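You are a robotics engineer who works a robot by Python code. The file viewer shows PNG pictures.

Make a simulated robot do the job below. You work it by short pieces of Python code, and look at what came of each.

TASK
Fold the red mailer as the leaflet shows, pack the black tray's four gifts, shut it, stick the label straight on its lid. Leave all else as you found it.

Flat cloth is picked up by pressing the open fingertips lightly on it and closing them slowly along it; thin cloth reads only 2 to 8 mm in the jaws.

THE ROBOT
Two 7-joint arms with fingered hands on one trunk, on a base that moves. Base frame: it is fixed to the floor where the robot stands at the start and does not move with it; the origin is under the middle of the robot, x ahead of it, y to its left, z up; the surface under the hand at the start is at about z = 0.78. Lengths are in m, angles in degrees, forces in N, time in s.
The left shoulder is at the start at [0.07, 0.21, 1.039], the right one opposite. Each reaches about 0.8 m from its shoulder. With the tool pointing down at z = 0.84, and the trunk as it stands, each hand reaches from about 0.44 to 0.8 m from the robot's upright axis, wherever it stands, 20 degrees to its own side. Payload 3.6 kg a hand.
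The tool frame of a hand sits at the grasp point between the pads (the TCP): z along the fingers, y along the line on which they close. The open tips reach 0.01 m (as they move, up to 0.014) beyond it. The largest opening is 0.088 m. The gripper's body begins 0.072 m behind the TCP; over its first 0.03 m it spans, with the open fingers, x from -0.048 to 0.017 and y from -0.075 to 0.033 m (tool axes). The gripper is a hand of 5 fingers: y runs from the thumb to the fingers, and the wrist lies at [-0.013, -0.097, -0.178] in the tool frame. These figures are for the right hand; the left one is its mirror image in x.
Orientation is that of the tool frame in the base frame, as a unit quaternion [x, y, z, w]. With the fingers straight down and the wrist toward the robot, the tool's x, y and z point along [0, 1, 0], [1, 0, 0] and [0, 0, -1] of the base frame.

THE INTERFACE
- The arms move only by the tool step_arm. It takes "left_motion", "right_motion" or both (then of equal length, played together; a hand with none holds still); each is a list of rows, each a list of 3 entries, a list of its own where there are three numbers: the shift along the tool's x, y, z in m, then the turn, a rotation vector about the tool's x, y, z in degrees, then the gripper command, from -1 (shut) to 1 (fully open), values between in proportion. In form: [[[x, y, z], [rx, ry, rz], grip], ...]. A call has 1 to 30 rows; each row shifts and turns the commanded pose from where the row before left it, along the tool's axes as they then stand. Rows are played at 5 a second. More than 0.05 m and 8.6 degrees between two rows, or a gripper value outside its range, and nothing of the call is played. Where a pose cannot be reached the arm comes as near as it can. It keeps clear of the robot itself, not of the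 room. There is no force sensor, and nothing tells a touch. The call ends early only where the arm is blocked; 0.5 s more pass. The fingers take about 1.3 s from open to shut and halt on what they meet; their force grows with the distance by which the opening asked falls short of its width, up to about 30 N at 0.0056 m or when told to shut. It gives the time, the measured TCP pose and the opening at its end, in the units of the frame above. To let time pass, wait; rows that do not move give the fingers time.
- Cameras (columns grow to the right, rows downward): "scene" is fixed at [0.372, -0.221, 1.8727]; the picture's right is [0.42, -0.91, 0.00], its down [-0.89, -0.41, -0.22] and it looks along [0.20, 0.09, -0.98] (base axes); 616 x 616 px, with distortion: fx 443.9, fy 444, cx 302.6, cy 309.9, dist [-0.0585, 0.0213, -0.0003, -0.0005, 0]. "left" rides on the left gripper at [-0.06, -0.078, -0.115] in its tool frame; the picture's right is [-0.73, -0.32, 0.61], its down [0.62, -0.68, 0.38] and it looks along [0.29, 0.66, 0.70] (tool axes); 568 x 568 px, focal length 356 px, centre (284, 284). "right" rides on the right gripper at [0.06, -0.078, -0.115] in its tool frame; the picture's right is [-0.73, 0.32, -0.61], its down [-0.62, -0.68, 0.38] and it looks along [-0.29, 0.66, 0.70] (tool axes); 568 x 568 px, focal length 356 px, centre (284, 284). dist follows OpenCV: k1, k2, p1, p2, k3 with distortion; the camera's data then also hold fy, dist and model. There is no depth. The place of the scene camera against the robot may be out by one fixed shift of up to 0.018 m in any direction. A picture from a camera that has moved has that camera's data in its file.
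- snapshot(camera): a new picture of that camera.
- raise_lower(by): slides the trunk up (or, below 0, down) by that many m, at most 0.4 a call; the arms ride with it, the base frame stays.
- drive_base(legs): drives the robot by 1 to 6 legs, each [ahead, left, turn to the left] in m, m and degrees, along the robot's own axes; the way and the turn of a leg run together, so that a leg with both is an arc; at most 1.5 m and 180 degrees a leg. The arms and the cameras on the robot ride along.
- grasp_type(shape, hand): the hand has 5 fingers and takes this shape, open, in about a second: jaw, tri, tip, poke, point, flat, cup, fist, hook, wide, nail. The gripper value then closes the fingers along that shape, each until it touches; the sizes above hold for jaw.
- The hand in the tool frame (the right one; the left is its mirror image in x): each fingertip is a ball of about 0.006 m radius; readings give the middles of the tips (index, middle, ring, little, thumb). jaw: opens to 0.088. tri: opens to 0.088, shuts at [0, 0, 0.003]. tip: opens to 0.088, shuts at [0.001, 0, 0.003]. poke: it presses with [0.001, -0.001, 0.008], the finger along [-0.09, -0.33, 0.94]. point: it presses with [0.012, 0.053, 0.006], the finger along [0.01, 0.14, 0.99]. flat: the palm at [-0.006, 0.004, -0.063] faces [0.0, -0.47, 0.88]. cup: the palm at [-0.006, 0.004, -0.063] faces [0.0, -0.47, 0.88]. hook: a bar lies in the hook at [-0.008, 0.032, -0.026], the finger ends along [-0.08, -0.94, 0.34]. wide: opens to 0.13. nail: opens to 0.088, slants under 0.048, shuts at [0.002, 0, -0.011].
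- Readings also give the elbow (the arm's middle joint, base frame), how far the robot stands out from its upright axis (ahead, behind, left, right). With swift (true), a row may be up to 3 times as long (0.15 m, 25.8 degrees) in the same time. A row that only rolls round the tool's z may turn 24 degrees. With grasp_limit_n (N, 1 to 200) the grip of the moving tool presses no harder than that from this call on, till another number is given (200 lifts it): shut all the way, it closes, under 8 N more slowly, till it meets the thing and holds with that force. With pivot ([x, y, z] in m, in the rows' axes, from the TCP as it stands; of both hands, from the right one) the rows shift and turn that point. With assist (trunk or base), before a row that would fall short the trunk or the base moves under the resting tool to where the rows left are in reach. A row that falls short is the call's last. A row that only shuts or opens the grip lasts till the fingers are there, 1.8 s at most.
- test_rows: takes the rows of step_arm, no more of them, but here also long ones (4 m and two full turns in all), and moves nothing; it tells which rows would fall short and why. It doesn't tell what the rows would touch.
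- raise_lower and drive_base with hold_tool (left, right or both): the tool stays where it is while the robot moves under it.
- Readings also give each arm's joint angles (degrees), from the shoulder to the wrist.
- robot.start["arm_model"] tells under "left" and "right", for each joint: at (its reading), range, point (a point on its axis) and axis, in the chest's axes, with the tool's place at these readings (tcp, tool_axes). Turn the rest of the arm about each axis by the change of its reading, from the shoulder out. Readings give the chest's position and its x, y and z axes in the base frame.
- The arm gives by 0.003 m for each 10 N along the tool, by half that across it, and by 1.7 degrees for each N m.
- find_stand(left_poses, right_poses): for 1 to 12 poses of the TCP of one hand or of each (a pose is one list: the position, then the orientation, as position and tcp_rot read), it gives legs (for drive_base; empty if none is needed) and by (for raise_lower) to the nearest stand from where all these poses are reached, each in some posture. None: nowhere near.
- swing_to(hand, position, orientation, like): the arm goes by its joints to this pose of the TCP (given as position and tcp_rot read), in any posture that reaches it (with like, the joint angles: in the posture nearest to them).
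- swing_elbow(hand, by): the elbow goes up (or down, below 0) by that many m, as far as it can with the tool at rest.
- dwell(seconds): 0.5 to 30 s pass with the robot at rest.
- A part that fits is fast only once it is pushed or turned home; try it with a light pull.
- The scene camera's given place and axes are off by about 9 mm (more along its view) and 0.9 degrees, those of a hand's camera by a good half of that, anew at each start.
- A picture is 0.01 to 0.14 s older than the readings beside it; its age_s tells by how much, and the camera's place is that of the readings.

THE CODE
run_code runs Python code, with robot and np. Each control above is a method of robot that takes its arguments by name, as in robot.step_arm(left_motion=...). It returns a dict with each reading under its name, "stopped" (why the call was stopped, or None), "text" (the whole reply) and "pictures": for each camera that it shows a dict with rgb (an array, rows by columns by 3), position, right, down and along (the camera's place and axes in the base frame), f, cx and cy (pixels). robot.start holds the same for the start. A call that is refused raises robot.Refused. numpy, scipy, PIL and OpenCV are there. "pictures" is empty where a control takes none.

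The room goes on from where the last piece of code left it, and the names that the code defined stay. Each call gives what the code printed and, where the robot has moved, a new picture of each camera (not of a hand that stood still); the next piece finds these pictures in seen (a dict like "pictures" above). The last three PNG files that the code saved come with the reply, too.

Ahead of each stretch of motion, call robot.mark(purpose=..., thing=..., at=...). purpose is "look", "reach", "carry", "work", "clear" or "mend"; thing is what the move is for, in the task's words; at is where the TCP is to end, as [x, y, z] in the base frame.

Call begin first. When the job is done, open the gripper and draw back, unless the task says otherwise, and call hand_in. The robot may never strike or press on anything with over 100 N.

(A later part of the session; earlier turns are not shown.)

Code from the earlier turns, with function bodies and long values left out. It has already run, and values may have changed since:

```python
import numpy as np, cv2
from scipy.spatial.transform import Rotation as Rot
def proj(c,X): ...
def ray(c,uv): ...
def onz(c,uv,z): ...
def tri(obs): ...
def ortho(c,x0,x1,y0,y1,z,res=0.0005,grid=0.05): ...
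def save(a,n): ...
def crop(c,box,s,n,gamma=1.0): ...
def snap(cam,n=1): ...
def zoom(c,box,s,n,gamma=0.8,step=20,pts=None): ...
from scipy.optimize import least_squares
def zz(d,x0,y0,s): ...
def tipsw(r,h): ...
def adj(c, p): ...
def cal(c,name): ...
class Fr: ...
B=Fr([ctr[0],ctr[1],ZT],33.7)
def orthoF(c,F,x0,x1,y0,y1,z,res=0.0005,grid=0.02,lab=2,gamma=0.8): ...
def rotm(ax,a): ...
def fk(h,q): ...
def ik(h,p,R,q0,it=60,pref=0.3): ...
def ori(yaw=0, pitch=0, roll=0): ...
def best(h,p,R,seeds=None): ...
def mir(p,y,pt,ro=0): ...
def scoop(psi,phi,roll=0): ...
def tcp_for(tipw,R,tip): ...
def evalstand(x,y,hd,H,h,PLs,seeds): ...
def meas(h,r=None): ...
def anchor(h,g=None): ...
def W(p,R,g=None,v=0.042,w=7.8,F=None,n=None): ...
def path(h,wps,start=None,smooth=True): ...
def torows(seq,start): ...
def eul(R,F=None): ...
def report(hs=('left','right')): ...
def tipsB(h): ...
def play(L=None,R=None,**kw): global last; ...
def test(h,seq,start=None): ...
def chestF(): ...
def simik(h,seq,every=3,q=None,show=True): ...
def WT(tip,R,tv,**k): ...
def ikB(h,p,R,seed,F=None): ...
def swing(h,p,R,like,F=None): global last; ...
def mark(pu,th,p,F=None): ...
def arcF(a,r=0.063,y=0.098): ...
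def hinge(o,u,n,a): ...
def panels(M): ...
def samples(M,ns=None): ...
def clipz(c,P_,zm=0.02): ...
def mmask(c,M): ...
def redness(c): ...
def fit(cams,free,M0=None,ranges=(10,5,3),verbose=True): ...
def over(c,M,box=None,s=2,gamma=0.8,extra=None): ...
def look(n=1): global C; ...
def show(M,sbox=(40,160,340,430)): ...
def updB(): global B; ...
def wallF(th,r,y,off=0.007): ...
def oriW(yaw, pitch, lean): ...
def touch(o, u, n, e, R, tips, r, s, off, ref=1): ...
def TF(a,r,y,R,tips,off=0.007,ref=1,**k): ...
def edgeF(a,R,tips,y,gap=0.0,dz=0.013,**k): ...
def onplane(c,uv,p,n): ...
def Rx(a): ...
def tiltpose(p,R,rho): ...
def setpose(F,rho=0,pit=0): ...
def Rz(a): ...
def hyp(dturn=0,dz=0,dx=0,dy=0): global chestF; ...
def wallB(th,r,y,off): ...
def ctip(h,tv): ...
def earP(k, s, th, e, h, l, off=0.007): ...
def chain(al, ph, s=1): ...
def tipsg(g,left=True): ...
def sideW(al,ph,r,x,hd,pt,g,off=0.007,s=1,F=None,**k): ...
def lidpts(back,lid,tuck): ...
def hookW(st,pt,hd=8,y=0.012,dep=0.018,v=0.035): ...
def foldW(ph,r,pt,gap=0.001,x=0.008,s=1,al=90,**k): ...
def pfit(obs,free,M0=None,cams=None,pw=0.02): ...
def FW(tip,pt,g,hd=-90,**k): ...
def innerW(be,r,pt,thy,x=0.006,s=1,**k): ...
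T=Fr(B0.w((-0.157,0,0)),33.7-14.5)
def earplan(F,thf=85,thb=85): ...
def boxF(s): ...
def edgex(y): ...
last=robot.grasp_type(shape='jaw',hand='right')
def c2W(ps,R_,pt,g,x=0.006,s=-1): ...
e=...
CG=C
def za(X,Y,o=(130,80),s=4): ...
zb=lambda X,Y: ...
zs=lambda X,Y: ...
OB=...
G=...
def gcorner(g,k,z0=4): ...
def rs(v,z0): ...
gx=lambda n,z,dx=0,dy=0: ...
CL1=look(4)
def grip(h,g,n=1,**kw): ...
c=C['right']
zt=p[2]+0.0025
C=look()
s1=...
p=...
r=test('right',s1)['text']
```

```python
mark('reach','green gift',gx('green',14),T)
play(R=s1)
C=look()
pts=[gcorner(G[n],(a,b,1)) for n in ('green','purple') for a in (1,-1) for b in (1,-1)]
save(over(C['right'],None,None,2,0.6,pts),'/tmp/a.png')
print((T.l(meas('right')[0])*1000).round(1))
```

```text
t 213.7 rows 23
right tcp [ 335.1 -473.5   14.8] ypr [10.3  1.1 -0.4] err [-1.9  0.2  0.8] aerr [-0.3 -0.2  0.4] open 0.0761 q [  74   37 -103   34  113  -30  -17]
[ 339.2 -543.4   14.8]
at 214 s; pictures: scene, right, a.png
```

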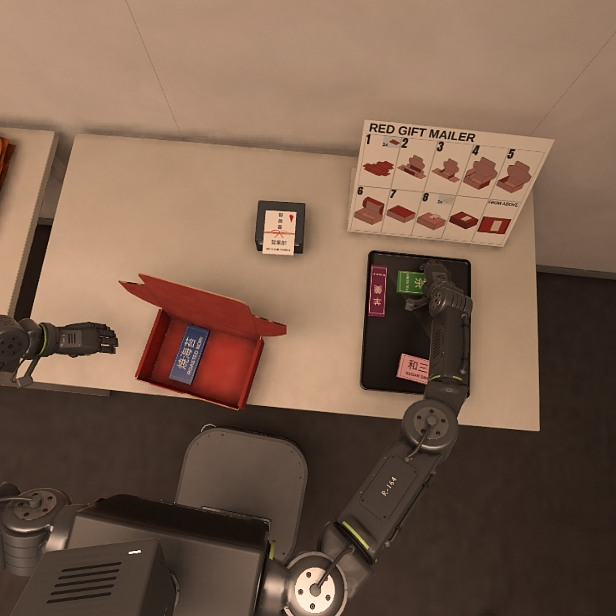

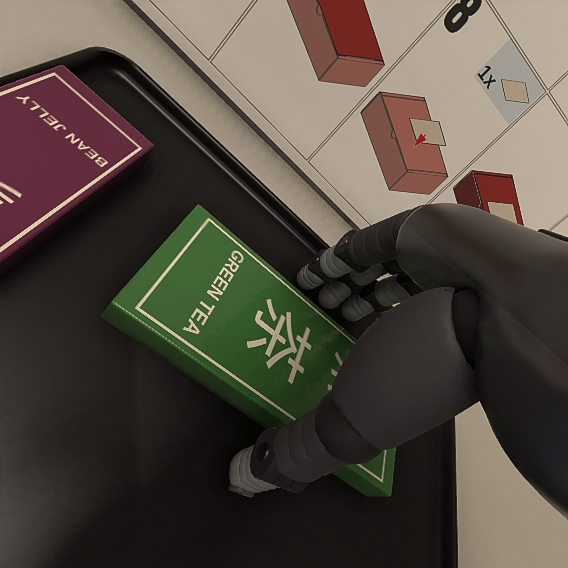

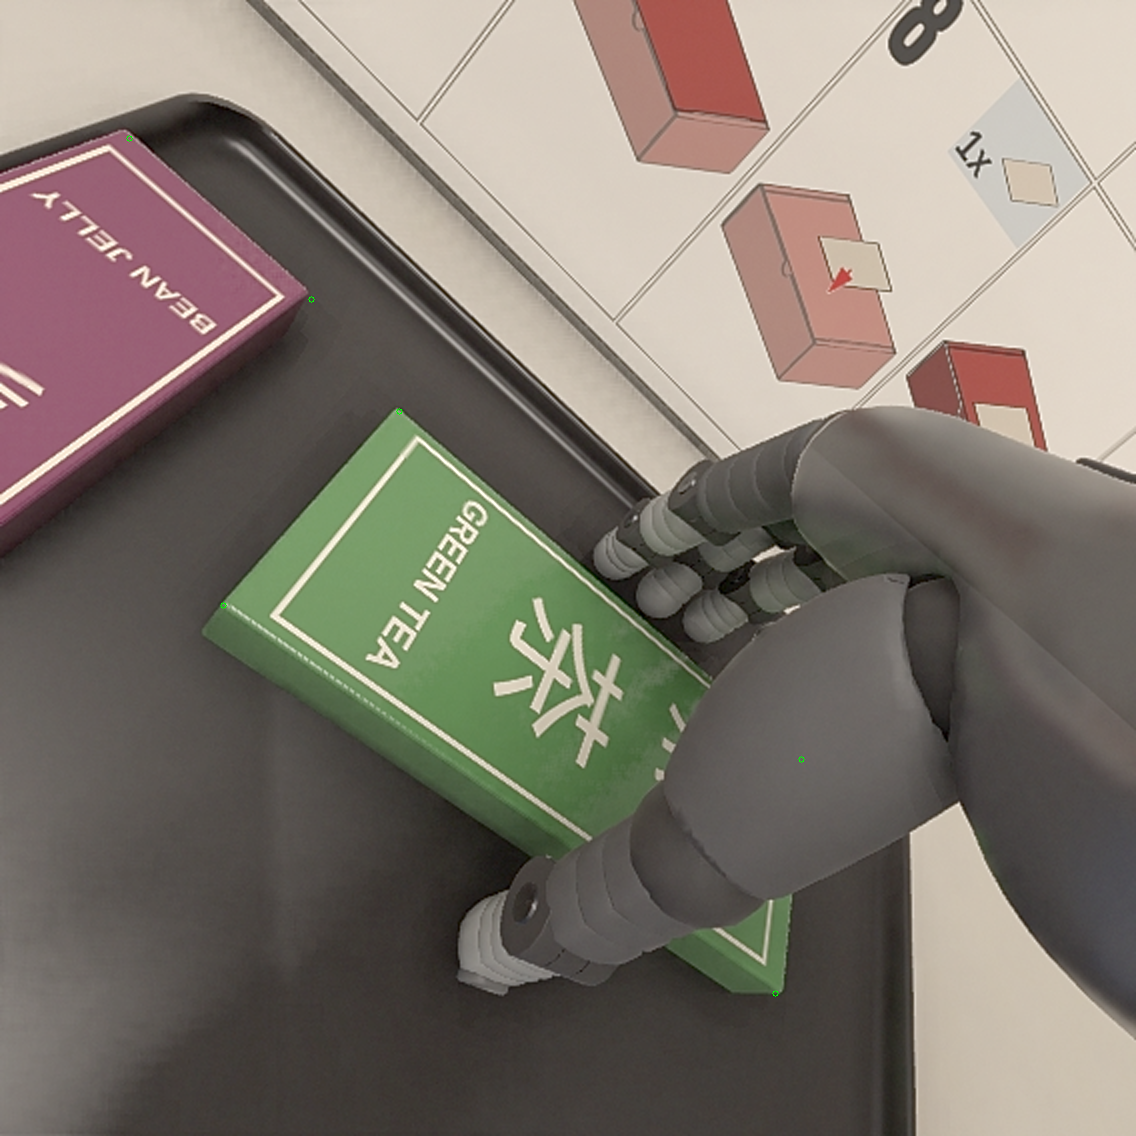

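```python
CL2=look(4)
grip('right',-1,grasp_limit_n=12)
if 0.048<last['right_opening']<0.062:
    s1=path('right',[W(gx('green',62,-6,4),ori(1,1),F=T,v=0.025),W([0.05,-0.36,0.118],ori(42,1)),W([-0.014,-0.21,0.126],ori(74,1)),W([-0.004,-0.075,0.114],ori(89,1)),W([0.004,-0.041,0.075],ori(90.5,1),v=0.03),W([0.009,-0.041,0.04],ori(90.5,1),v=0.025),W([0.009,-0.041,0.0125],ori(90.5,1),v=0.014)])
    for p,R,g in s1[8:]:
        cs=np.array([B.l(p+R@[a*0.068,b*0.029,0.01]) for a in (1,-1) for b in (1,-1)])*1000
        i=cs[:,0].argmax();print((B.l(p)*1000).round(),cs[i].round(),cs[:,1].min().round(),cs[:,0].min().round())
    print(len(s1),test('right',s1)['text'][:60])
```

```text
t 215.1 rows 1
right tcp [ 335.  -473.3   15.1] ypr [10.3  1.1 -0.4] err [-1.9  0.4  1.1] aerr [-0.3 -0.2  0.4] open 0.0536 q [  74   37 -103   34  113  -30  -17]
[  86. -382.  114.] [ 150. -418.  105.] -453.0 22.0
[  55. -364.  117.] [ 122. -396.  108.] -434.0 -11.0
[  33. -343.  120.] [ 103. -367.  111.] -410.0 -36.0
[  14. -312.  122.] [  86. -328.  113.] -375.0 -58.0
[  -2. -276.  124.] [  72. -282.  115.] -333.0 -75.0
[ -12. -237.  126.] [  62. -235.  116.] -289.0 -85.0
[ -14. -201.  126.] [  59. -191.  116.] -247.0 -87.0
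[ -12. -161.  124.] [  60. -145.  115.] -202.0 -84.0
[  -9. -119.  121.] [ 62. -98. 112.] -155.0 -80.0
[ -5. -84. 116.] [ 64. -58. 107.] -115.0 -74.0
[ -1. -59. 105.] [ 67. -31.  95.] -89.0 -69.0
[  3. -42.  81.] [ 71. -71.  71.] -71.0 -65.0
[  7. -41.  58.] [ 75. -69.  47.] -70.0 -62.0
[  9. -41.  37.] [ 77. -69.  27.] -70.0 -59.0
[  9. -41.  23.] [ 77. -69.  12.] -70.0 -59.0
[  9. -41.  12.] [ 77. -69.   2.] -70.0 -59.0
right every row is in reach
right fingertips at the last pose, as now bent (base frame): [[0.39, 0.016, 0.793], [0.404, 0.019, 0.793], [0.417, 0.02, 0.796], [0.431, 0.019, 0.806], [0.405, -0.048, 0.792]]
24 every row is in reach
right fingertips at the last pose, as
at 215 s; pictures: scene, right
```

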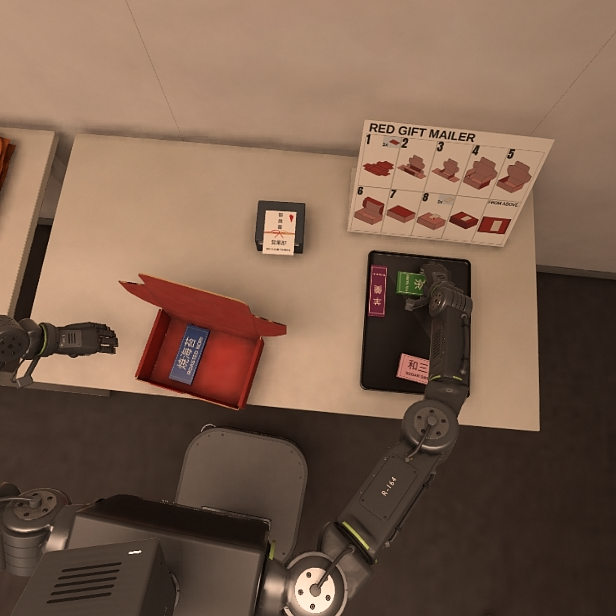

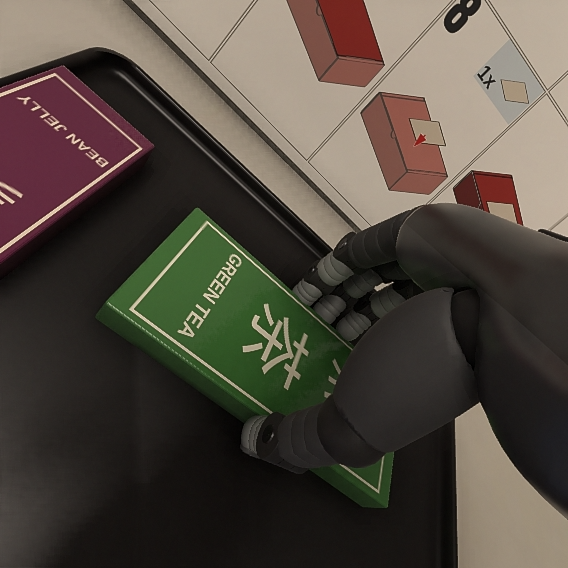

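```python
mark('carry','green gift',[0.009,-0.041,0.0125])
play(R=s1)
if not last['stopped'] and abs(B.l(meas('right')[0])[2]-0.0125)<0.004:
    mark('clear','green gift',[0.009,-0.041,0.0125])
    grip('right',0.52)
```

```text
t 220.5 rows 24
right tcp [  6.5 -38.3  15.2] ypr [90.5  0.7 -0.1] err [-2.5  2.7  2.7] aerr [-0.3 -0.1  0. ] open 0.0526 q [  82   21 -116  103   73  -26    3]
t 222.2 rows 1
right tcp [  6.9 -38.3  13.1] ypr [90.5  0.7 -0.1] err [-2.1  2.7  0.6] aerr [-0.3 -0.1  0. ] open 0.0666 q [  82   21 -116  103   73  -26    3]
at 222 s; pictures: scene, right
```

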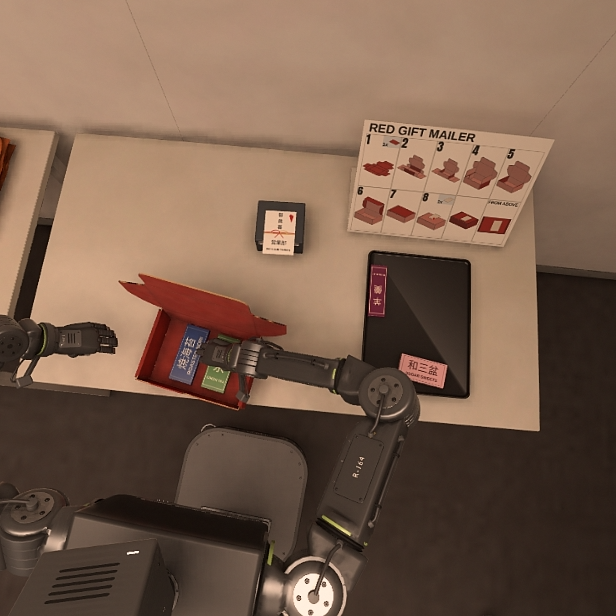

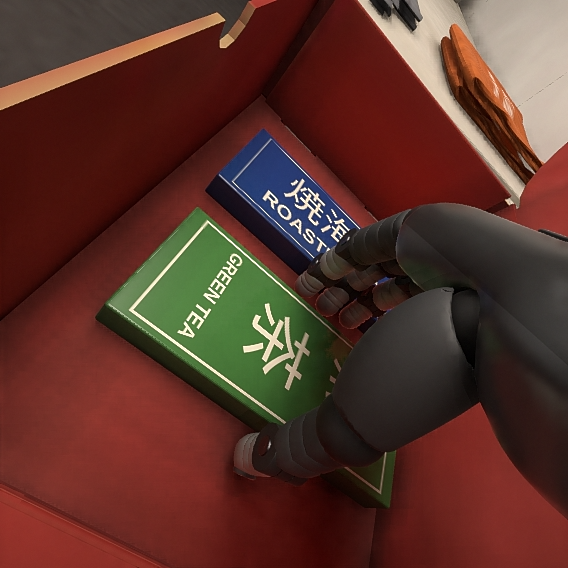

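```python
s1=path('right',[W([0.006,-0.041,0.08],ori(90.5,1),v=0.035),W([-0.002,-0.085,0.116],ori(84,1)),W([-0.004,-0.20,0.12],ori(60,1)),W([0.055,-0.37,0.095],ori(24,1),g=0.6),W(gx('pink',52,-2,6),ori(-8,1),g=0.62,F=T),W(gx('pink',13.5,-0.5,0),ori(-9.5,1),F=T,v=0.018)])
for p,R,g in s1[:12]: print((B.l(p)*1000).round(), (B.l(p+R@[0.005,0.05,0])*1000).round(), (B.l(p+R@[-0.048,0.05,-0.02])*1000).round(),(B.l(p+R@[0,-0.046,0.008])*1000).round())
simik('right',s1,50);r=test('right',s1)['text'];print(len(s1),r[:100])
if 'every row' in r:
    mark('reach','pink gift',gx('pink',13.5),T)
    play(R=s1)
    C=look()
    pts=[gcorner(G[n],(a,b,1)) for n in ('pink','purple') for a in (1,-1) for b in (1,-1)]
    save(over(C['right'],None,None,2,0.6,pts),'/tmp/a.png')
    print((T.l(meas('right')[0])*1000).round(1))
```

```text
[  7. -41.  48.] [ 2.  9. 49.] [55.  9. 69.] [  8. -87.  39.]
[  6. -41.  79.] [ 1.  9. 80.] [ 54.   9. 100.] [  6. -87.  70.]
[  1. -66. 109.] [ -1. -16. 110.] [ 52. -20. 130.] [  -2. -112.  100.]
[  -4. -102.  117.] [ -1. -52. 118.] [ 52. -61. 138.] [ -12. -147.  108.]
[  -6. -137.  119.] [  4. -88. 120.] [  55. -104.  140.] [ -19. -181.  110.]
[  -5. -174.  120.] [  11. -126.  121.] [  59. -148.  141.] [ -24. -215.  111.]
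[  -3. -209.  120.] [  19. -164.  121.] [  64. -192.  141.] [ -27. -248.  111.]
[   4. -243.  118.] [  32. -201.  118.] [  72. -235.  138.] [ -25. -279.  109.]
[  16. -278.  113.] [  49. -240.  114.] [  85. -279.  134.] [ -18. -310.  104.]
[  30. -313.  107.] [  68. -280.  107.] [  99. -323.  127.] [  -7. -340.   98.]
[  46. -348.  100.] [  87. -319.  100.] [ 112. -366.  120.] [   6. -370.   91.]
[  61. -384.   92.] [ 105. -360.   93.] [ 125. -410.  113.] [  18. -401.   84.]
0 [  84.   24. -112.  106.   76.  -30.    2.] e0.0 a0.0 m34 elb [  -1. -410.  337.] wr [  21. -141.  224.]
17 [ 58.  82. -91. 103.  41. -31.  56.] e0.0 a0.0 m40 elb [-210. -632.  341.] wr [  20. -532.  190.]
min margin 4.6 bad 0
right every row is in reach
right fingertips at the last pose, as now bent (base frame): [[0.624, -0.457, 0.795], [0.627, -0.472, 0.795], [0.63, -0.484, 0.798], [0.633, -0.497, 0.81], [0.547, -0.475, 0.794]]
18 every row is in reach
right fingertips at the last pose, as now bent (base frame): [[0.624, -0.457, 
t 226.4 rows 18
right tcp [ 119.6 -516.9   18.1] ypr [ 0.7  0.7 -0.1] err [-0.7  1.2  4.6] aerr [-0.1  0.3  0.1] open 0.0705 q [  82   82 -116  104   40  -29   60]
[ 119.5 -548.4   18.1]
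at 226 s; pictures: scene, right, a.png
```

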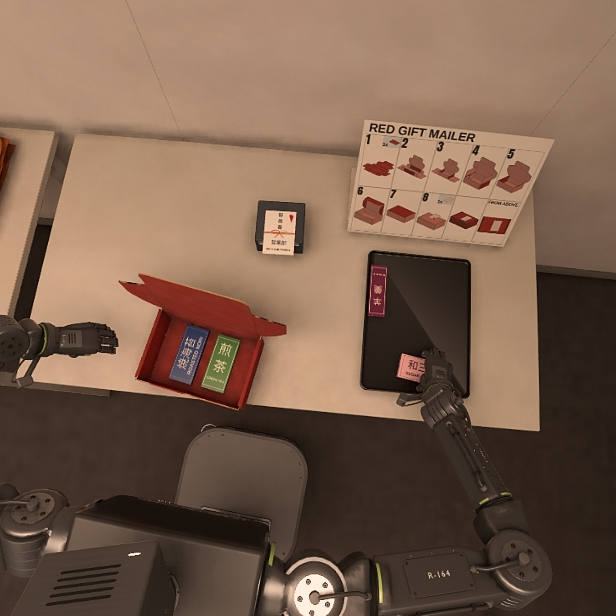

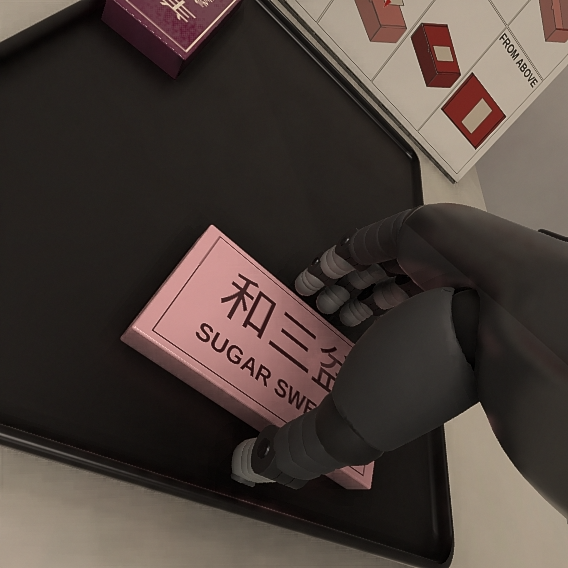

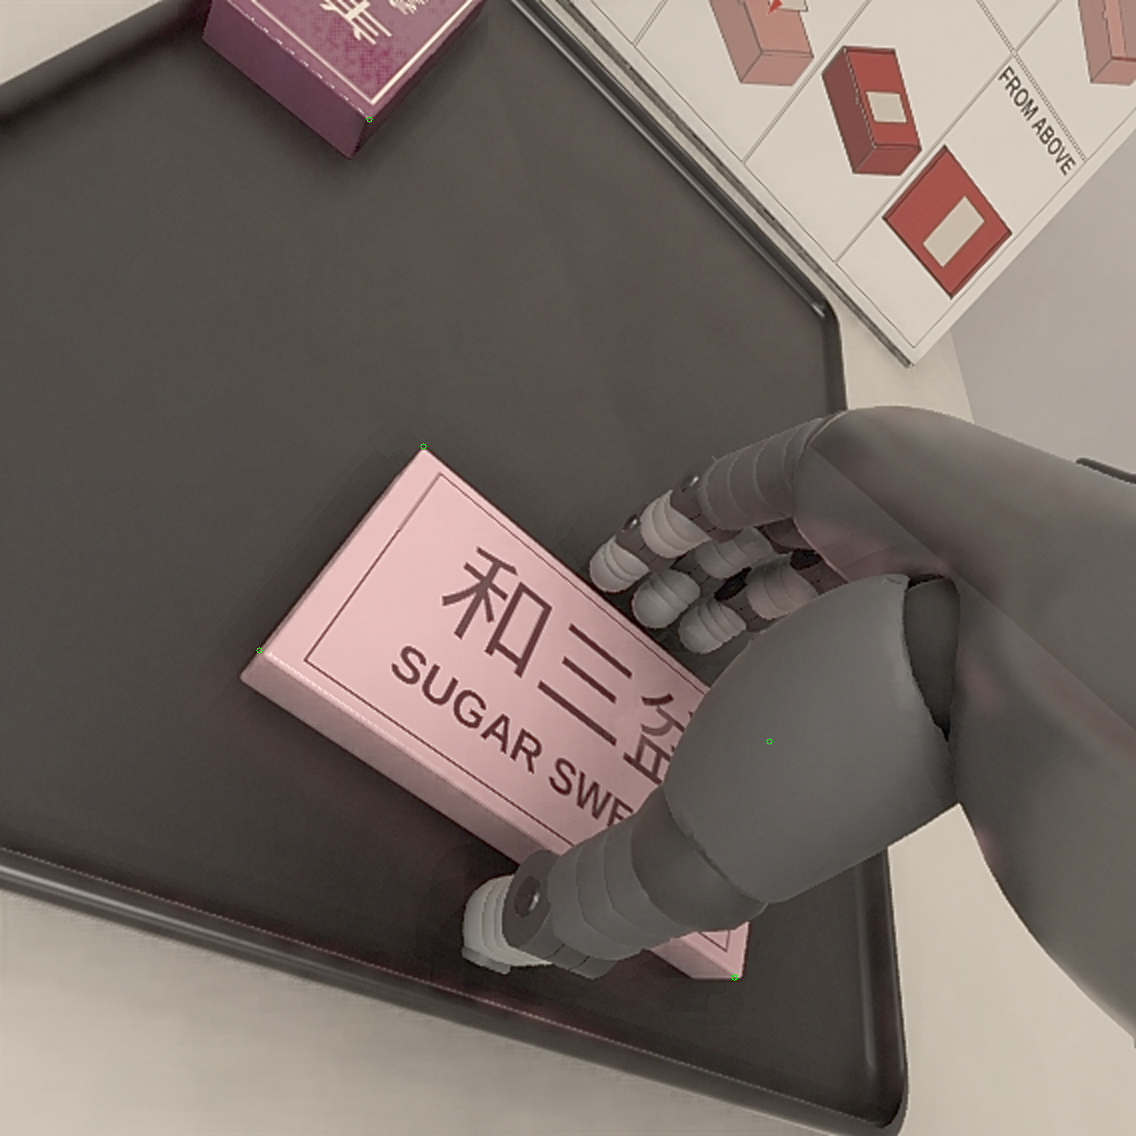

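```python
print(last['right_fingertips'])
CL3=look(4)
s1=path('right',[W(gx('pink',10.5,0,0),ori(-9.5,1),F=T,n=1)])
play(R=s1)
print((T.l(meas('right')[0])*1000).round(1),last['right_fingertips'])
if T.l(meas('right')[0])[2]<0.0162:
    grip('right',-1,grasp_limit_n=12);print(last['right_fingertips'])
```

```text
[[0.0044, 0.041, 0.0032], [-0.0095, 0.0404, 0.0028], [-0.0229, 0.0409, -0.0003], [-0.0347, 0.0392, -0.0124], [0.0002, -0.0426, 0.0033]]
t 227.6 rows 1
right tcp [ 118.3 -516.8   13.9] ypr [ 0.6  0.7 -0.1] err [-2.5  1.2  3.4] aerr [-0.1  0.3  0. ] open 0.0705 q [  81   81 -116  104   39  -29   62]
[ 118.2 -548.    13.9] [[0.0044, 0.041, 0.0032], [-0.0095, 0.0404, 0.0028], [-0.0229, 0.0409, -0.0003], [-0.0347, 0.0392, -0.0124], [0.0002, -0.0426, 0.0033]]
t 229.0 rows 1
right tcp [ 118.8 -515.6   14. ] ypr [ 0.6  0.7 -0.1] err [-1.9  2.5  3.5] aerr [-0.1  0.3  0. ] open 0.0536 q [  81   81 -116  104   39  -29   62]
[[0.0059, 0.0312, 0.0041], [-0.0091, 0.0312, 0.0036], [-0.0229, 0.0308, 0.0007], [-0.0357, 0.0278, -0.011], [0.001, -0.0342, 0.0028]]
at 229 s; pictures: scene, right
```

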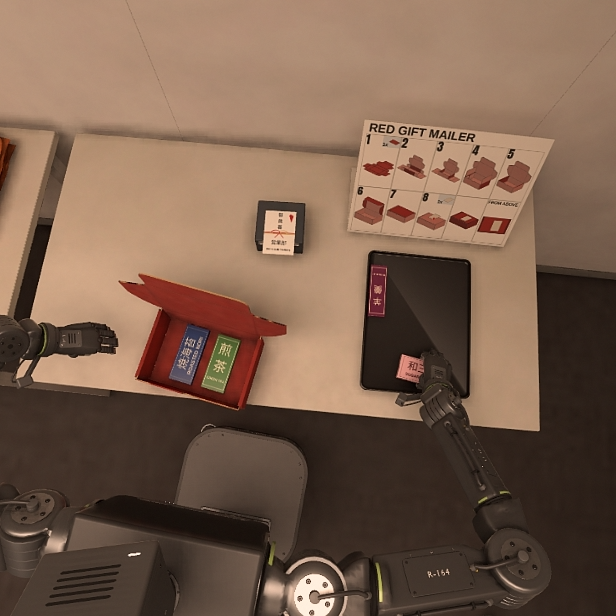

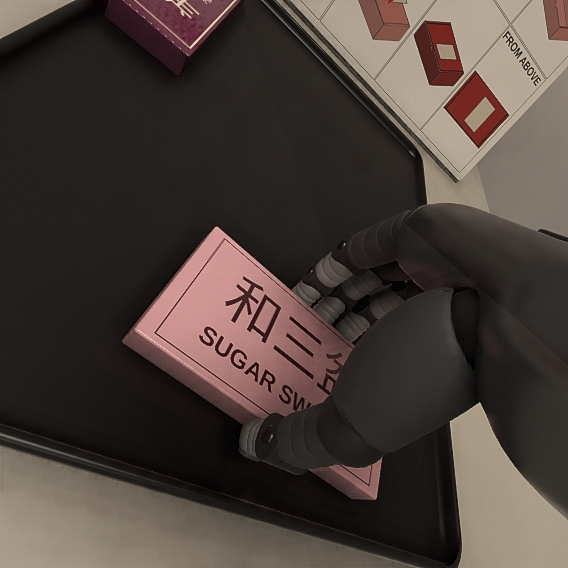

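```python
s1=path('right',[W(gx('pink',58,0,6),ori(-7,1),F=T,v=0.025),W([0.035,-0.35,0.112],ori(36,1)),W([-0.012,-0.19,0.124],ori(70,1)),W([-0.002,-0.02,0.112],ori(89,1)),W([0.006,0.042,0.075],ori(90.5,1),v=0.035),W([0.009,0.043,0.045],ori(90.5,1),v=0.025),W([0.009,0.043,0.0245],ori(90.5,1),v=0.014)])
for p,R,g in s1[6:]:
    cs=np.array([B.l(p+R@[a*0.058,b*0.029,0.01]) for a in (1,-1) for b in (1,-1)])*1000
    i=cs[:,0].argmax();print((B.l(p)*1000).round(),cs[i].round(),cs[:,1].max().round(),cs[:,0].min().round())
r=test('right',s1)['text'];print(len(s1),r[:60])
if 'every row' in r:
    mark('carry','pink gift',[0.009,0.043,0.0245])
    play(R=s1)
    if not last['stopped'] and abs(B.l(meas('right')[0])[2]-0.0245)<0.004:
        mark('clear','pink gift',[0.009,0.043,0.0245])
        grip('right',0.55)
```

```text
[  34. -347.  112.] [  92. -376.  103.] -283.0 -24.0
[  20. -313.  116.] [  81. -335.  107.] -251.0 -41.0
[   7. -279.  120.] [  71. -293.  110.] -220.0 -56.0
[  -4. -245.  122.] [  61. -251.  113.] -190.0 -68.0
[ -11. -210.  124.] [  54. -208.  114.] -160.0 -75.0
[ -12. -174.  124.] [  52. -164.  114.] -128.0 -76.0
[ -11. -134.  123.] [  52. -119.  113.] -92.0 -74.0
[ -9. -92. 120.] [ 53. -73. 111.] -54.0 -71.0
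[ -5. -52. 116.] [ 55. -28. 107.] -18.0 -66.0
[ -2. -17. 112.] [ 57.  11. 102.] 13.0 -60.0
[ 3. 18. 98.] [61. 47. 89.] 48.0 -55.0
[ 6. 41. 78.] [64. 13. 67.] 71.0 -52.0
[ 8. 43. 54.] [66. 15. 44.] 73.0 -50.0
[ 9. 43. 36.] [67. 15. 25.] 73.0 -49.0
[ 9. 43. 24.] [67. 15. 14.] 73.0 -49.0
right every row is in reach
right fingertips at the last pose, as now bent (base frame): [[0.377, 0.098, 0.803], [0.39, 0.1, 0.803], [0.404, 0.102, 0.807], [0.418, 0.101, 0.818], [0.392, 0.034, 0.803]]
21 every row is in reach
right fingertips at the last pose, as 
t 233.7 rows 21
right tcp [ 4.6 46.5 27. ] ypr [90.8  1.   0.1] err [-4.4  3.5  2.5] aerr [0.  0.1 0.3] open 0.0514 q [  80    8 -110   91   76  -31    3]
t 235.5 rows 1
right tcp [ 7. 44. 24.] ypr [90.8  0.9  0.3] err [-2.   1.  -0.5] aerr [-0.1  0.3  0.3] open 0.0681 q [  80    8 -110   91   76  -31    3]
at 236 s; pictures: scene, right
```

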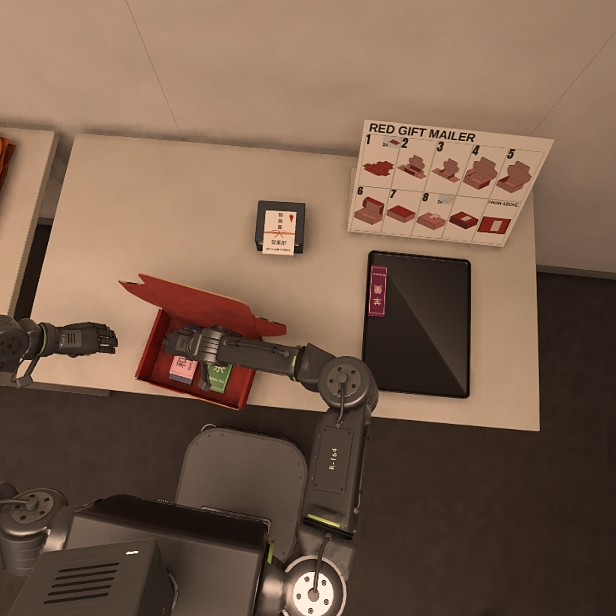

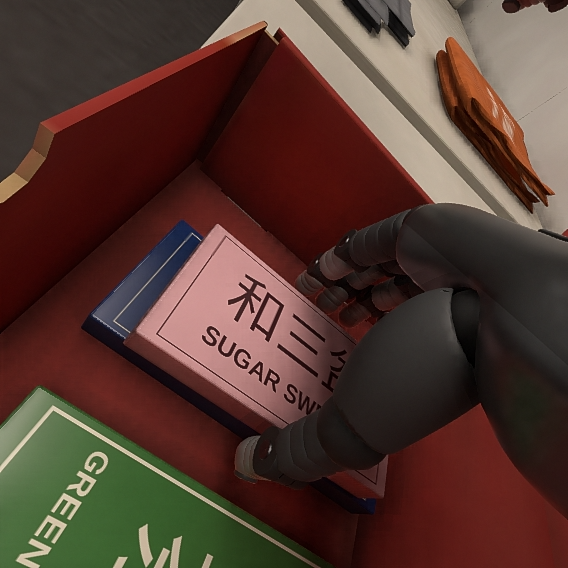

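```python
def edge_yz(c,x,z,y0=-0.43,y1=-0.36):
    ys=np.arange(y0,y1,0.0002);P_=T.w(np.stack([np.full_like(ys,x),ys,np.full_like(ys,z)],1));uv=proj(c,P_).astype(np.float32)
    if uv.min()<0 or uv.max()>c['rgb'].shape[0]: 
        ok=(uv.min(1)>1)&(uv.max(1)<c['rgb'].shape[0]-2);ys=ys[ok];uv=uv[ok]
        if len(ys)<50: return None
    g=cv2.remap(c['rgb'][...,1].astype(np.float32),uv[None,:,0],uv[None,:,1],cv2.INTER_LINEAR)[0]
    hi=np.median(g[-20:]);th=(hi+np.percentile(g,20))/2
    i=np.where(g<th)[0]
    return ys[i[-1]]*1000 if len(i) else None
for nm,c,xs in (('CG',CG['right'],(0.12,0.2,0.3,0.385)),('CL2',CL2['right'],(0.385,0.39)),('CL3',CL3['right'],(0.17,0.2,0.22)),('scene',CG['scene'],(0.12,0.2,0.3,0.385))):
    print(nm,(T.l(c['position'])*1000).round())
    for x in xs: print('   x',x,[None if (e:=edge_yz(c,x,z)) is None else round(e,1) for z in (0,0.005,0.01,0.015)])
c=CG['left'];print((T.l(c['position'])*1000).round())
for uv in [za(490,440,(180,0),7),za(505,455,(180,0),7),za(475,425,(180,0),7)]:
    print([(T.l(onz(c,uv,0.7825+z))*1000).round(1) for z in (0,0.005,0.01,0.015)])
# purple: refit with all views
OBp=[(CG['right'],k,uv) for k,uv in OB['purple']['r'].items()]+[(CL2['right'],(1,1,1),(62.2,64.5)),(CL2['right'],(1,-1,1),(153.3,145.3)),(CL1['right'],(1,-1,1),(173,17.5)),(CL1['right'],(-1,-1,1),(57,185)),(CL1['right'],(-1,-1,0),(52,207)),(CL3['right'],(-1,-1,1),(183.5,60)),(CL3['right'],(-1,-1,0),(175.5,78)),(CL3['right'],(-1,1,0),(101,18))]
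s=least_squares(lambda v:np.concatenate([proj(c,gcorner(v[:6],k,v[6])[None])[0]-uv for c,k,uv in OBp]),np.r_[G['purple'],4])
print(s.x.round(1),np.sqrt(np.mean(s.fun**2)))
```

```text
CG [  25. -441.  240.]
   x 0.12 [np.float64(-398.8), np.float64(-399.6), np.float64(-400.6), np.float64(-401.4)]
   x 0.2 [np.float64(-398.8), np.float64(-399.6), np.float64(-400.6), np.float64(-401.4)]
   x 0.3 [np.float64(-398.8), np.float64(-399.6), np.float64(-400.6), np.float64(-401.4)]
   x 0.385 [np.float64(-399.0), np.float64(-399.8), np.float64(-400.6), np.float64(-401.6)]
CL2 [ 259. -480.  128.]
   x 0.385 [np.float64(-392.2), np.float64(-387.2), np.float64(-399.2), np.float64(-402.6)]
   x 0.39 [np.float64(-383.4), np.float64(-395.6), np.float64(-399.2), np.float64(-402.6)]
CL3 [  51. -475.  130.]
   x 0.17 [np.float64(-408.6), np.float64(-408.2), np.float64(-408.0), np.float64(-407.8)]
   x 0.2 [np.float64(-394.2), np.float64(-397.2), np.float64(-400.4), np.float64(-403.4)]
   x 0.22 [np.float64(-394.2), np.float64(-397.2), np.float64(-400.4), np.float64(-403.6)]
scene [  -7. -256. 1093.]
   x 0.12 [np.float64(-397.8), np.float64(-397.2), np.float64(-396.6), np.float64(-395.8)]
   x 0.2 [np.float64(-397.4), np.float64(-396.6), np.float64(-396.0), np.float64(-395.4)]
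   x 0.3 [np.float64(-397.4), np.float64(-396.8), np.float64(-396.2), np.float64(-395.4)]
   x 0.385 [np.float64(-396.8), np.float64(-396.2), np.float64(-395.6), np.float64(-395.2)]
[ -3. 247. 253.]
[array([ 151.6, -407.2,    0. ]), array([ 148.5, -394.3,    5. ]), array([ 145.4, -381.4,   10. ]), array([ 142.4, -368.5,   15. ])]
[array([ 148.1, -394.7,    0. ]), array([ 145.1, -382. ,    5. ]), array([ 142.1, -369.4,   10. ]), array([ 139.1, -356.7,   15. ])]
[array([ 155.1, -420.1,    0. ]), array([ 152. , -406.9,    5. ]), array([ 148.9, -393.8,   10. ]), array([ 145.7, -380.6,   15. ])]
[ 312.  -428.2    0.2  133.8   41.6   12.5    4.5] 0.6945046617532423
at 236 s; pictures: none, as the robot has not moved
```

```python
G['purple']=s.x[:6]
cp,cR=chestF();am=robot.start['arm_model']['right']
print({k:(v if not isinstance(v,list) else v[:2]) for k,v in am.items()})
pre=[W([0.006,0.038,0.085],ori(90.5,1),v=0.035),W([-0.002,-0.03,0.118],ori(87,1)),W([-0.006,-0.20,0.122],ori(70,1))]
def oriT(yaw,lean,pitch=0): return Rot.from_euler('y',-lean,degrees=True).as_matrix()@ori(yaw,pitch)
for nm,wp in {'90':[W([0.31,-0.44,0.06],oriT(90,0),F=T),W([0.31,-0.455,0.014],oriT(90,0),F=T)],
  '90lean12':[W([0.30,-0.44,0.06],oriT(90,12),F=T),W([0.30,-0.455,0.014],oriT(90,12),F=T)],
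  '90lean20':[W([0.30,-0.44,0.06],oriT(90,20),F=T),W([0.30,-0.455,0.014],oriT(90,20),F=T)],
  '-90':[W([0.15,-0.38,0.10],oriT(-10,0),F=T),W([0.31,-0.44,0.06],oriT(-90,0),F=T),W([0.31,-0.455,0.014],oriT(-90,0),F=T)]}.items():
    s1=path('right',pre+wp);print(nm,len(s1));simik('right',s1,100)
    print(test('right',s1[-30:] if False else s1)['text'][:300] if len(s1)<=30 else 'long')
```

```text
{'at': [110.88, 28.32], 'range': [[-66.0, 170.0], [-23.0, 147.0]], 'point': [[0.0674, -0.1433, 0.0002], [0.0674, -0.2113, 0.0001]], 'axis': [[0.0, -1.0, -0.0009], [0.3587, 0.0009, -0.9335]], 'slides': [False, False], 'tcp': [0.557, -0.056], 'tool_axes': [[-0.0009, 1.0, 0.0006], [1.0, 0.0009, 0.0049]]}
90 20
0 [  82.   10. -107.   95.   77.  -35.    4.] e0.0 a0.0 m32 elb [   6. -336.  327.] wr [ 21. -58. 234.]
19 [  75.   25. -112.   16.  152.  -75. -115.] e37.1 a7.4 m5 elb [ -13. -420.  295.] wr [ 260. -473.  203.]
min margin 0.0 bad 4
right right hand would fall short: row 18, 19, 20 (row 18: joint 5, 6 at its end (1 is at the shoulder); short by 0.028 m and 3.0 degrees; no clear posture reaches the last pose from here; it does with the base 0.1 m ahead and 0.0 to the left and the trunk moved by -0.15; with assist the robot looks for a place from which the rows are in reach)
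right fingertips at the last pose, as now bent (base frame): [[0.717, -0.28, 0.793], [0.73, -0.275, 0.794], [0.743, -0.27, 0.796], [0.755, -0.265, 0.809], [0.748, -0.354, 0.795]]
right hand would fall short: row 18, 19, 20 (row 18: joint 5, 6 at its end (1 is at the shoulder); short by 0.028 m and 3.0 degrees; no clear posture reaches the last pose from here; it does with the base 0.1 m ahead and 0.0 to the left and the trunk moved by -0.15; with assist the robot looks for a
90lean12 19
0 [  82.   10. -107.   95.   77.  -35.    4.] e0.0 a0.0 m32 elb [   6. -336.  327.] wr [ 21. -58. 236.]
18 [  71.   21.  -91.    4.  137.  -79. -127.] e16.9 a1.6 m1 elb [ -11. -396.  283.] wr [ 254. -487.  196.]
min margin 0.0 bad 2
right right hand would fall short: row 19 (row 19: the arm is stretched; short by 0.043 m and 0.0 degrees; the last pose is in reach with the trunk moved by -0.1 m; with assist the robot looks for a place from which the rows are in reach)
right fingertips at the last pose, as now bent (base frame): [[0.709, -0.283, 0.792], [0.721, -0.278, 0.796], [0.734, -0.274, 0.801], [0.743, -0.269, 0.817], [0.74, -0.358, 0.796]]
right hand would fall short: row 19 (row 19: the arm is stretched; short by 0.043 m and 0.0 degrees; the last pose is in reach with the trunk moved by -0.1 m; with assist the robot looks for a place from which the rows are in reach)
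right fingertips at the last pose, as now bent (base frame): [[0.70
90lean20 19
0 [  82.   10. -107.   95.   77.  -35.    4.] e0.0 a0.0 m32 elb [   6. -336.  327.] wr [ 21. -58. 236.]
18 [  68.   25.  -74.   11.  123.  -74. -130.] e0.6 a0.2 m7 elb [ -17. -420.  280.] wr [ 249. -497.  186.]
min margin 7.2 bad 0
right every row is in reach
right fingertips at the last pose, as now bent (base frame): [[0.709, -0.283, 0.792], [0.721, -0.278, 0.797], [0.733, -0.274, 0.804], [0.74, -0.271, 0.821], [0.74, -0.358, 0.795]]
every row is in reach
right fingertips at the last pose, as now bent (base frame): [[0.709, -0.283, 0.792], [0.721, -0.278, 0.797], [0.733, -0.274, 0.804], [0.74, -0.271, 0.821], [0.74, -0.358, 0.795]]
-90 28
0 [  82.   10. -107.   95.   78.  -35.    4.] e0.0 a0.0 m33 elb [   7. -337.  330.] wr [ 21. -59. 240.]
27 [  79.   15. -118.   32.   74.  -76.  113.] e0.0 a0.0 m5 elb [   1. -366.  307.] wr [ 261. -299.  192.]
min margin 2.0 bad 0
right every row is in reach
right fingertips at the last pose, as now bent (base frame): [[0.753, -0.352, 0.793], [0.74, -0.356, 0.794], [0.726, -0.361, 0.796], [0.714, -0.366, 0.809], [0.721, -0.277, 0.795]]
every row is in reach
right fingertips at the last pose, as now bent (base frame): [[0.753, -0.352, 0.793], [0.74, -0.356, 0.794], [0.726, -0.361, 0.796], [0.714, -0.366, 0.809], [0.721, -0.277, 0.795]]
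at 236 s; pictures: scene
```

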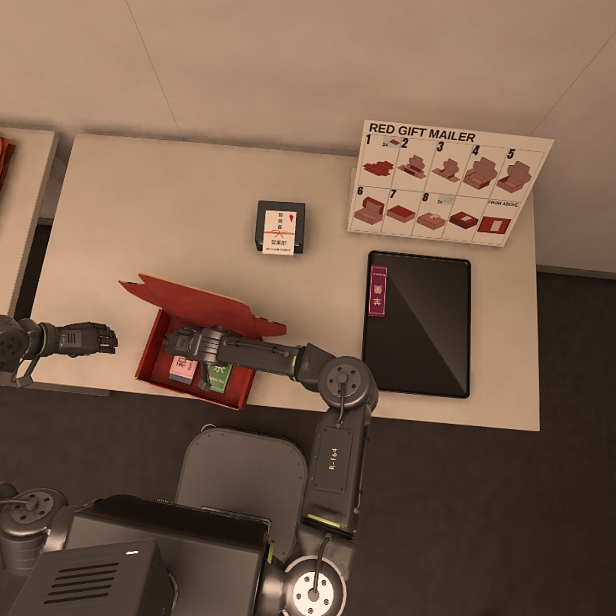

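```python
Rp=oriT(-90,4)
pre=[W([0.006,0.038,0.085],ori(90.5,1),v=0.035),W([-0.004,-0.03,0.118],ori(82,1),w=8.4),W([-0.008,-0.20,0.122],ori(50,1),w=8.4)]
wp=[W([0.14,-0.38,0.11],oriT(-10,0),F=T,w=8.4,g=0.4),W([0.30,-0.428,0.06],oriT(-80,4),F=T,w=8.4,g=0.32),W([0.312,-0.4315,0.022],Rp,F=T,v=0.016)]
s1=path('right',pre+wp);print(len(s1));q1=simik('right',s1,4)
for p,R,g in s1[:14]: print((B.l(p)*1000).round(), (B.l(p+R@[0.005,0.05,0])*1000).round(), (B.l(p+R@[-0.048,0.05,-0.02])*1000).round(),(B.l(p+R@[0,-0.046,0.008])*1000).round())
print(test('right',s1)['text'][:100])
st=[T.w([0.312,-0.455,0.014]),T.R@Rp,-1]
for nm,wp2 in {'keep':[W([0.30,-0.45,0.065],Rp,F=T),W([-0.01,-0.22,0.125],ori(-80,0)),W([0.0,-0.041,0.10],oriT(-90,4)),W([0.0,-0.041,0.025],oriT(-90,4))],
               'turn':[W([0.30,-0.45,0.065],oriT(-80,4),F=T),W([0.14,-0.38,0.11],oriT(0,0),F=T),W([-0.01,-0.20,0.125],ori(70,0)),W([0.0,-0.041,0.10],oriT(90,-4)),W([0.0,-0.041,0.025],oriT(90,-4))]}.items():
    s2=path('right',wp2,start=st);print(nm,len(s2));simik('right',s2,4,q=q1)
```

```text
25
0 [  82.   10. -107.   95.   78.  -35.    4.] e0.0 a0.0 m32 elb [   7. -336.  330.] wr [ 21. -58. 239.]
4 [  84.   37. -101.  127.   57.  -48.   35.] e0.0 a0.0 m17 elb [ -23. -475.  346.] wr [ -29. -186.  296.]
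8 [ 77.  66. -97. 142.  42. -57.  53.] e0.0 a0.0 m1 elb [-128. -593.  342.] wr [ -64. -311.  298.]
12 [ 75.  72. -92. 130.  41. -62.  68.] e0.0 a0.0 m14 elb [-155. -610.  347.] wr [  -4. -365.  290.]
16 [  84.   56. -102.  109.   42.  -74.   96.] e0.0 a0.0 m6 elb [ -82. -557.  352.] wr [  85. -330.  274.]
20 [  91.   34. -118.   76.   59.  -76.  119.] e0.0 a0.0 m5 elb [ -15. -462.  371.] wr [ 189. -293.  248.]
24 [  82.   18. -119.   43.   71.  -76.  123.] e0.0 a0.0 m4 elb [   3. -379.  323.] wr [ 247. -277.  199.]
min margin 1.6 bad 0
[ 7. 41. 63.] [ 2. 91. 64.] [55. 92. 83.] [ 7. -4. 54.]
[ 6. 35. 90.] [ 1. 85. 91.] [ 54.  85. 111.] [  5. -11.  81.]
[  0.  -2. 112.] [ -0.  49. 113.] [ 52.  44. 133.] [ -4. -47. 103.]
[ -6. -44. 119.] [ -1.   6. 120.] [ 51.  -4. 140.] [-14. -89. 110.]
[ -9. -87. 120.] [  2. -38. 121.] [ 52. -56. 141.] [ -24. -131.  111.]
[ -11. -132.  121.] [  7. -85. 122.] [  54. -109.  142.] [ -31. -173.  113.]
[ -10. -173.  122.] [  13. -129.  123.] [  57. -159.  143.] [ -36. -211.  113.]
[  -7. -206.  122.] [  23. -165.  123.] [  62. -201.  143.] [ -37. -240.  113.]
[   3. -237.  121.] [  38. -201.  122.] [  72. -242.  142.] [ -32. -267.  113.]
[  20. -269.  120.] [  60. -238.  120.] [  88. -283.  140.] [ -19. -293.  111.]
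[  42. -298.  118.] [  86. -273.  118.] [ 107. -322.  138.] [  -0. -316.  109.]
[  66. -323.  115.] [ 113. -304.  116.] [ 127. -356.  135.] [  22. -335.  107.]
[  90. -340.  113.] [ 139. -329.  113.] [ 146. -381.  133.] [  45. -346.  104.]
[ 113. -348.  110.] [ 163. -344.  110.] [ 162. -397.  130.] [  67. -347.  102.]
right every row is in reach
right fingertips at the last pose, as now bent (base frame): [[0.747, -0.329, 0.801], [0.734, -0.334, 0.801], [0.721, -0.338, 0.802], [0.708, -0.344, 0.815], [0.715, -0.254, 0.803]]
every row is in reach
right fingertips at the last pose, as now bent (base frame): [[0.747, -0.329, 
keep 18
0 [  88.   23. -122.   52.   73.  -78.  124.] e0.0 a0.0 m3 elb [   1. -409.  352.] wr [ 244. -299.  231.]
4 [ 109.   28. -138.   93.   83.  -80.  149.] e0.0 a0.0 m0 elb [ -15. -438.  452.] wr [ 137. -257.  279.]
8 [ 128.    4. -147.  122.  104.  -65.  172.] e8.9 a3.4 m0 elb [ -42. -318.  551.] wr [ -13. -164.  303.]
12 [ 132.  -22. -143.  107.  132.  -63.  172.] e0.0 a0.0 m0 elb [ -88. -188.  547.] wr [-36. -43. 298.]
16 [ 112.  -23. -139.   80.  128.  -77.  172.] e32.7 a5.1 m0 elb [ -48. -178.  461.] wr [ 13.  28. 262.]
17 [ 103.  -23. -142.   76.  122.  -77.  172.] e38.1 a6.0 m0 elb [ -38. -178.  417.] wr [ 17.  23. 211.]
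min margin 0.0 bad 8
turn 29
0 [  88.   26. -120.   58.   68.  -76.  122.] e0.0 a0.0 m5 elb [  -3. -425.  354.] wr [ 233. -303.  230.]
4 [  94.   43. -118.   89.   53.  -73.  113.] e0.0 a0.0 m8 elb [ -39. -506.  383.] wr [ 154. -321.  263.]
8 [  91.   58. -110.  110.   43.  -67.   93.] e0.0 a0.0 m13 elb [ -90. -567.  372.] wr [  80. -348.  277.]
12 [  85.   70. -103.  123.   44.  -57.   68.] e0.0 a0.0 m20 elb [-142. -604.  361.] wr [  22. -374.  287.]
16 [ 80.  76. -98. 133.  52. -49.  42.] e0.0 a0.0 m10 elb [-170. -619.  358.] wr [ -22. -374.  296.]
20 [ 78.  67. -95. 138.  61. -48.  23.] e0.0 a0.0 m6 elb [-132. -596.  346.] wr [ -39. -322.  302.]
24 [ 77.  38. -93. 122.  72. -50.  10.] e0.0 a0.0 m22 elb [ -31. -481.  320.] wr [   1. -191.  294.]
28 [ 67.  26. -95. 103.  74. -44.  -8.] e0.0 a0.0 m37 elb [ -24. -420.  263.] wr [  25. -138.  202.]
min margin 5.3 bad 0
at 236 s; pictures: scene
```

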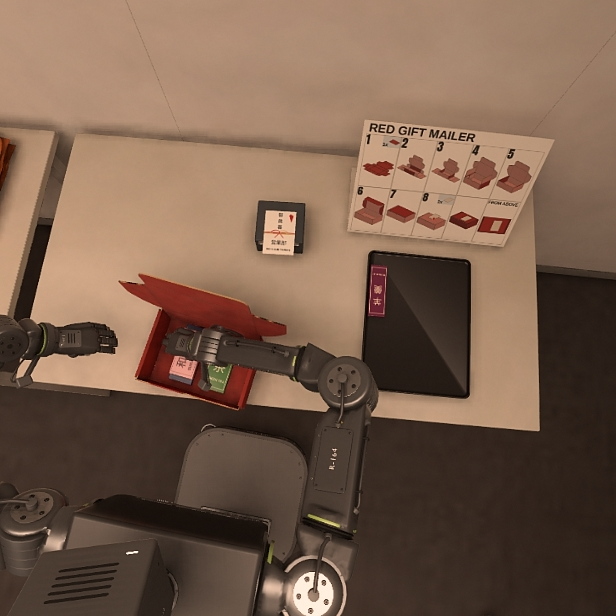

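```python
mark('reach','purple gift',[0.312,-0.4315,0.022],T)
play(R=s1)
C=look(2)
def tipsT(h):
    p,R=meas(h);return (T.l(p+np.array(last[h+'_fingertips'])@R.T)*1000).round(1)
print((T.l(meas('right')[0])*1000).round(1));print(tipsT('right'))
pts=[gcorner(G[n],(a,b,1)) for n in ('purple',) for a in (1,-1) for b in (1,-1)]
save(over(C['right'],None,None,2,0.6,pts),'/tmp/a.png')
zoom(C['left'],(120,0,300,140),6,'/tmp/b.png',gamma=0.6,step=0)
```

```text
t 241.2 rows 25
right tcp [ 288.  -367.5   22.8] ypr [-79.8   0.2   3.9] err [-0.7  0.6  0.8] aerr [-0.2  0.   0. ] open 0.0585 q [  82   18 -120   45   71  -76  124]
[ 311.4 -430.8   22.8]
[[ 316.2 -465.7   20. ]
 [ 302.4 -465.6   18.9]
 [ 288.  -466.9   21.6]
 [ 275.7 -465.    30.2]
 [ 310.8 -395.4   20.8]]
at 241 s; pictures: scene, right, a.png, b.png
```

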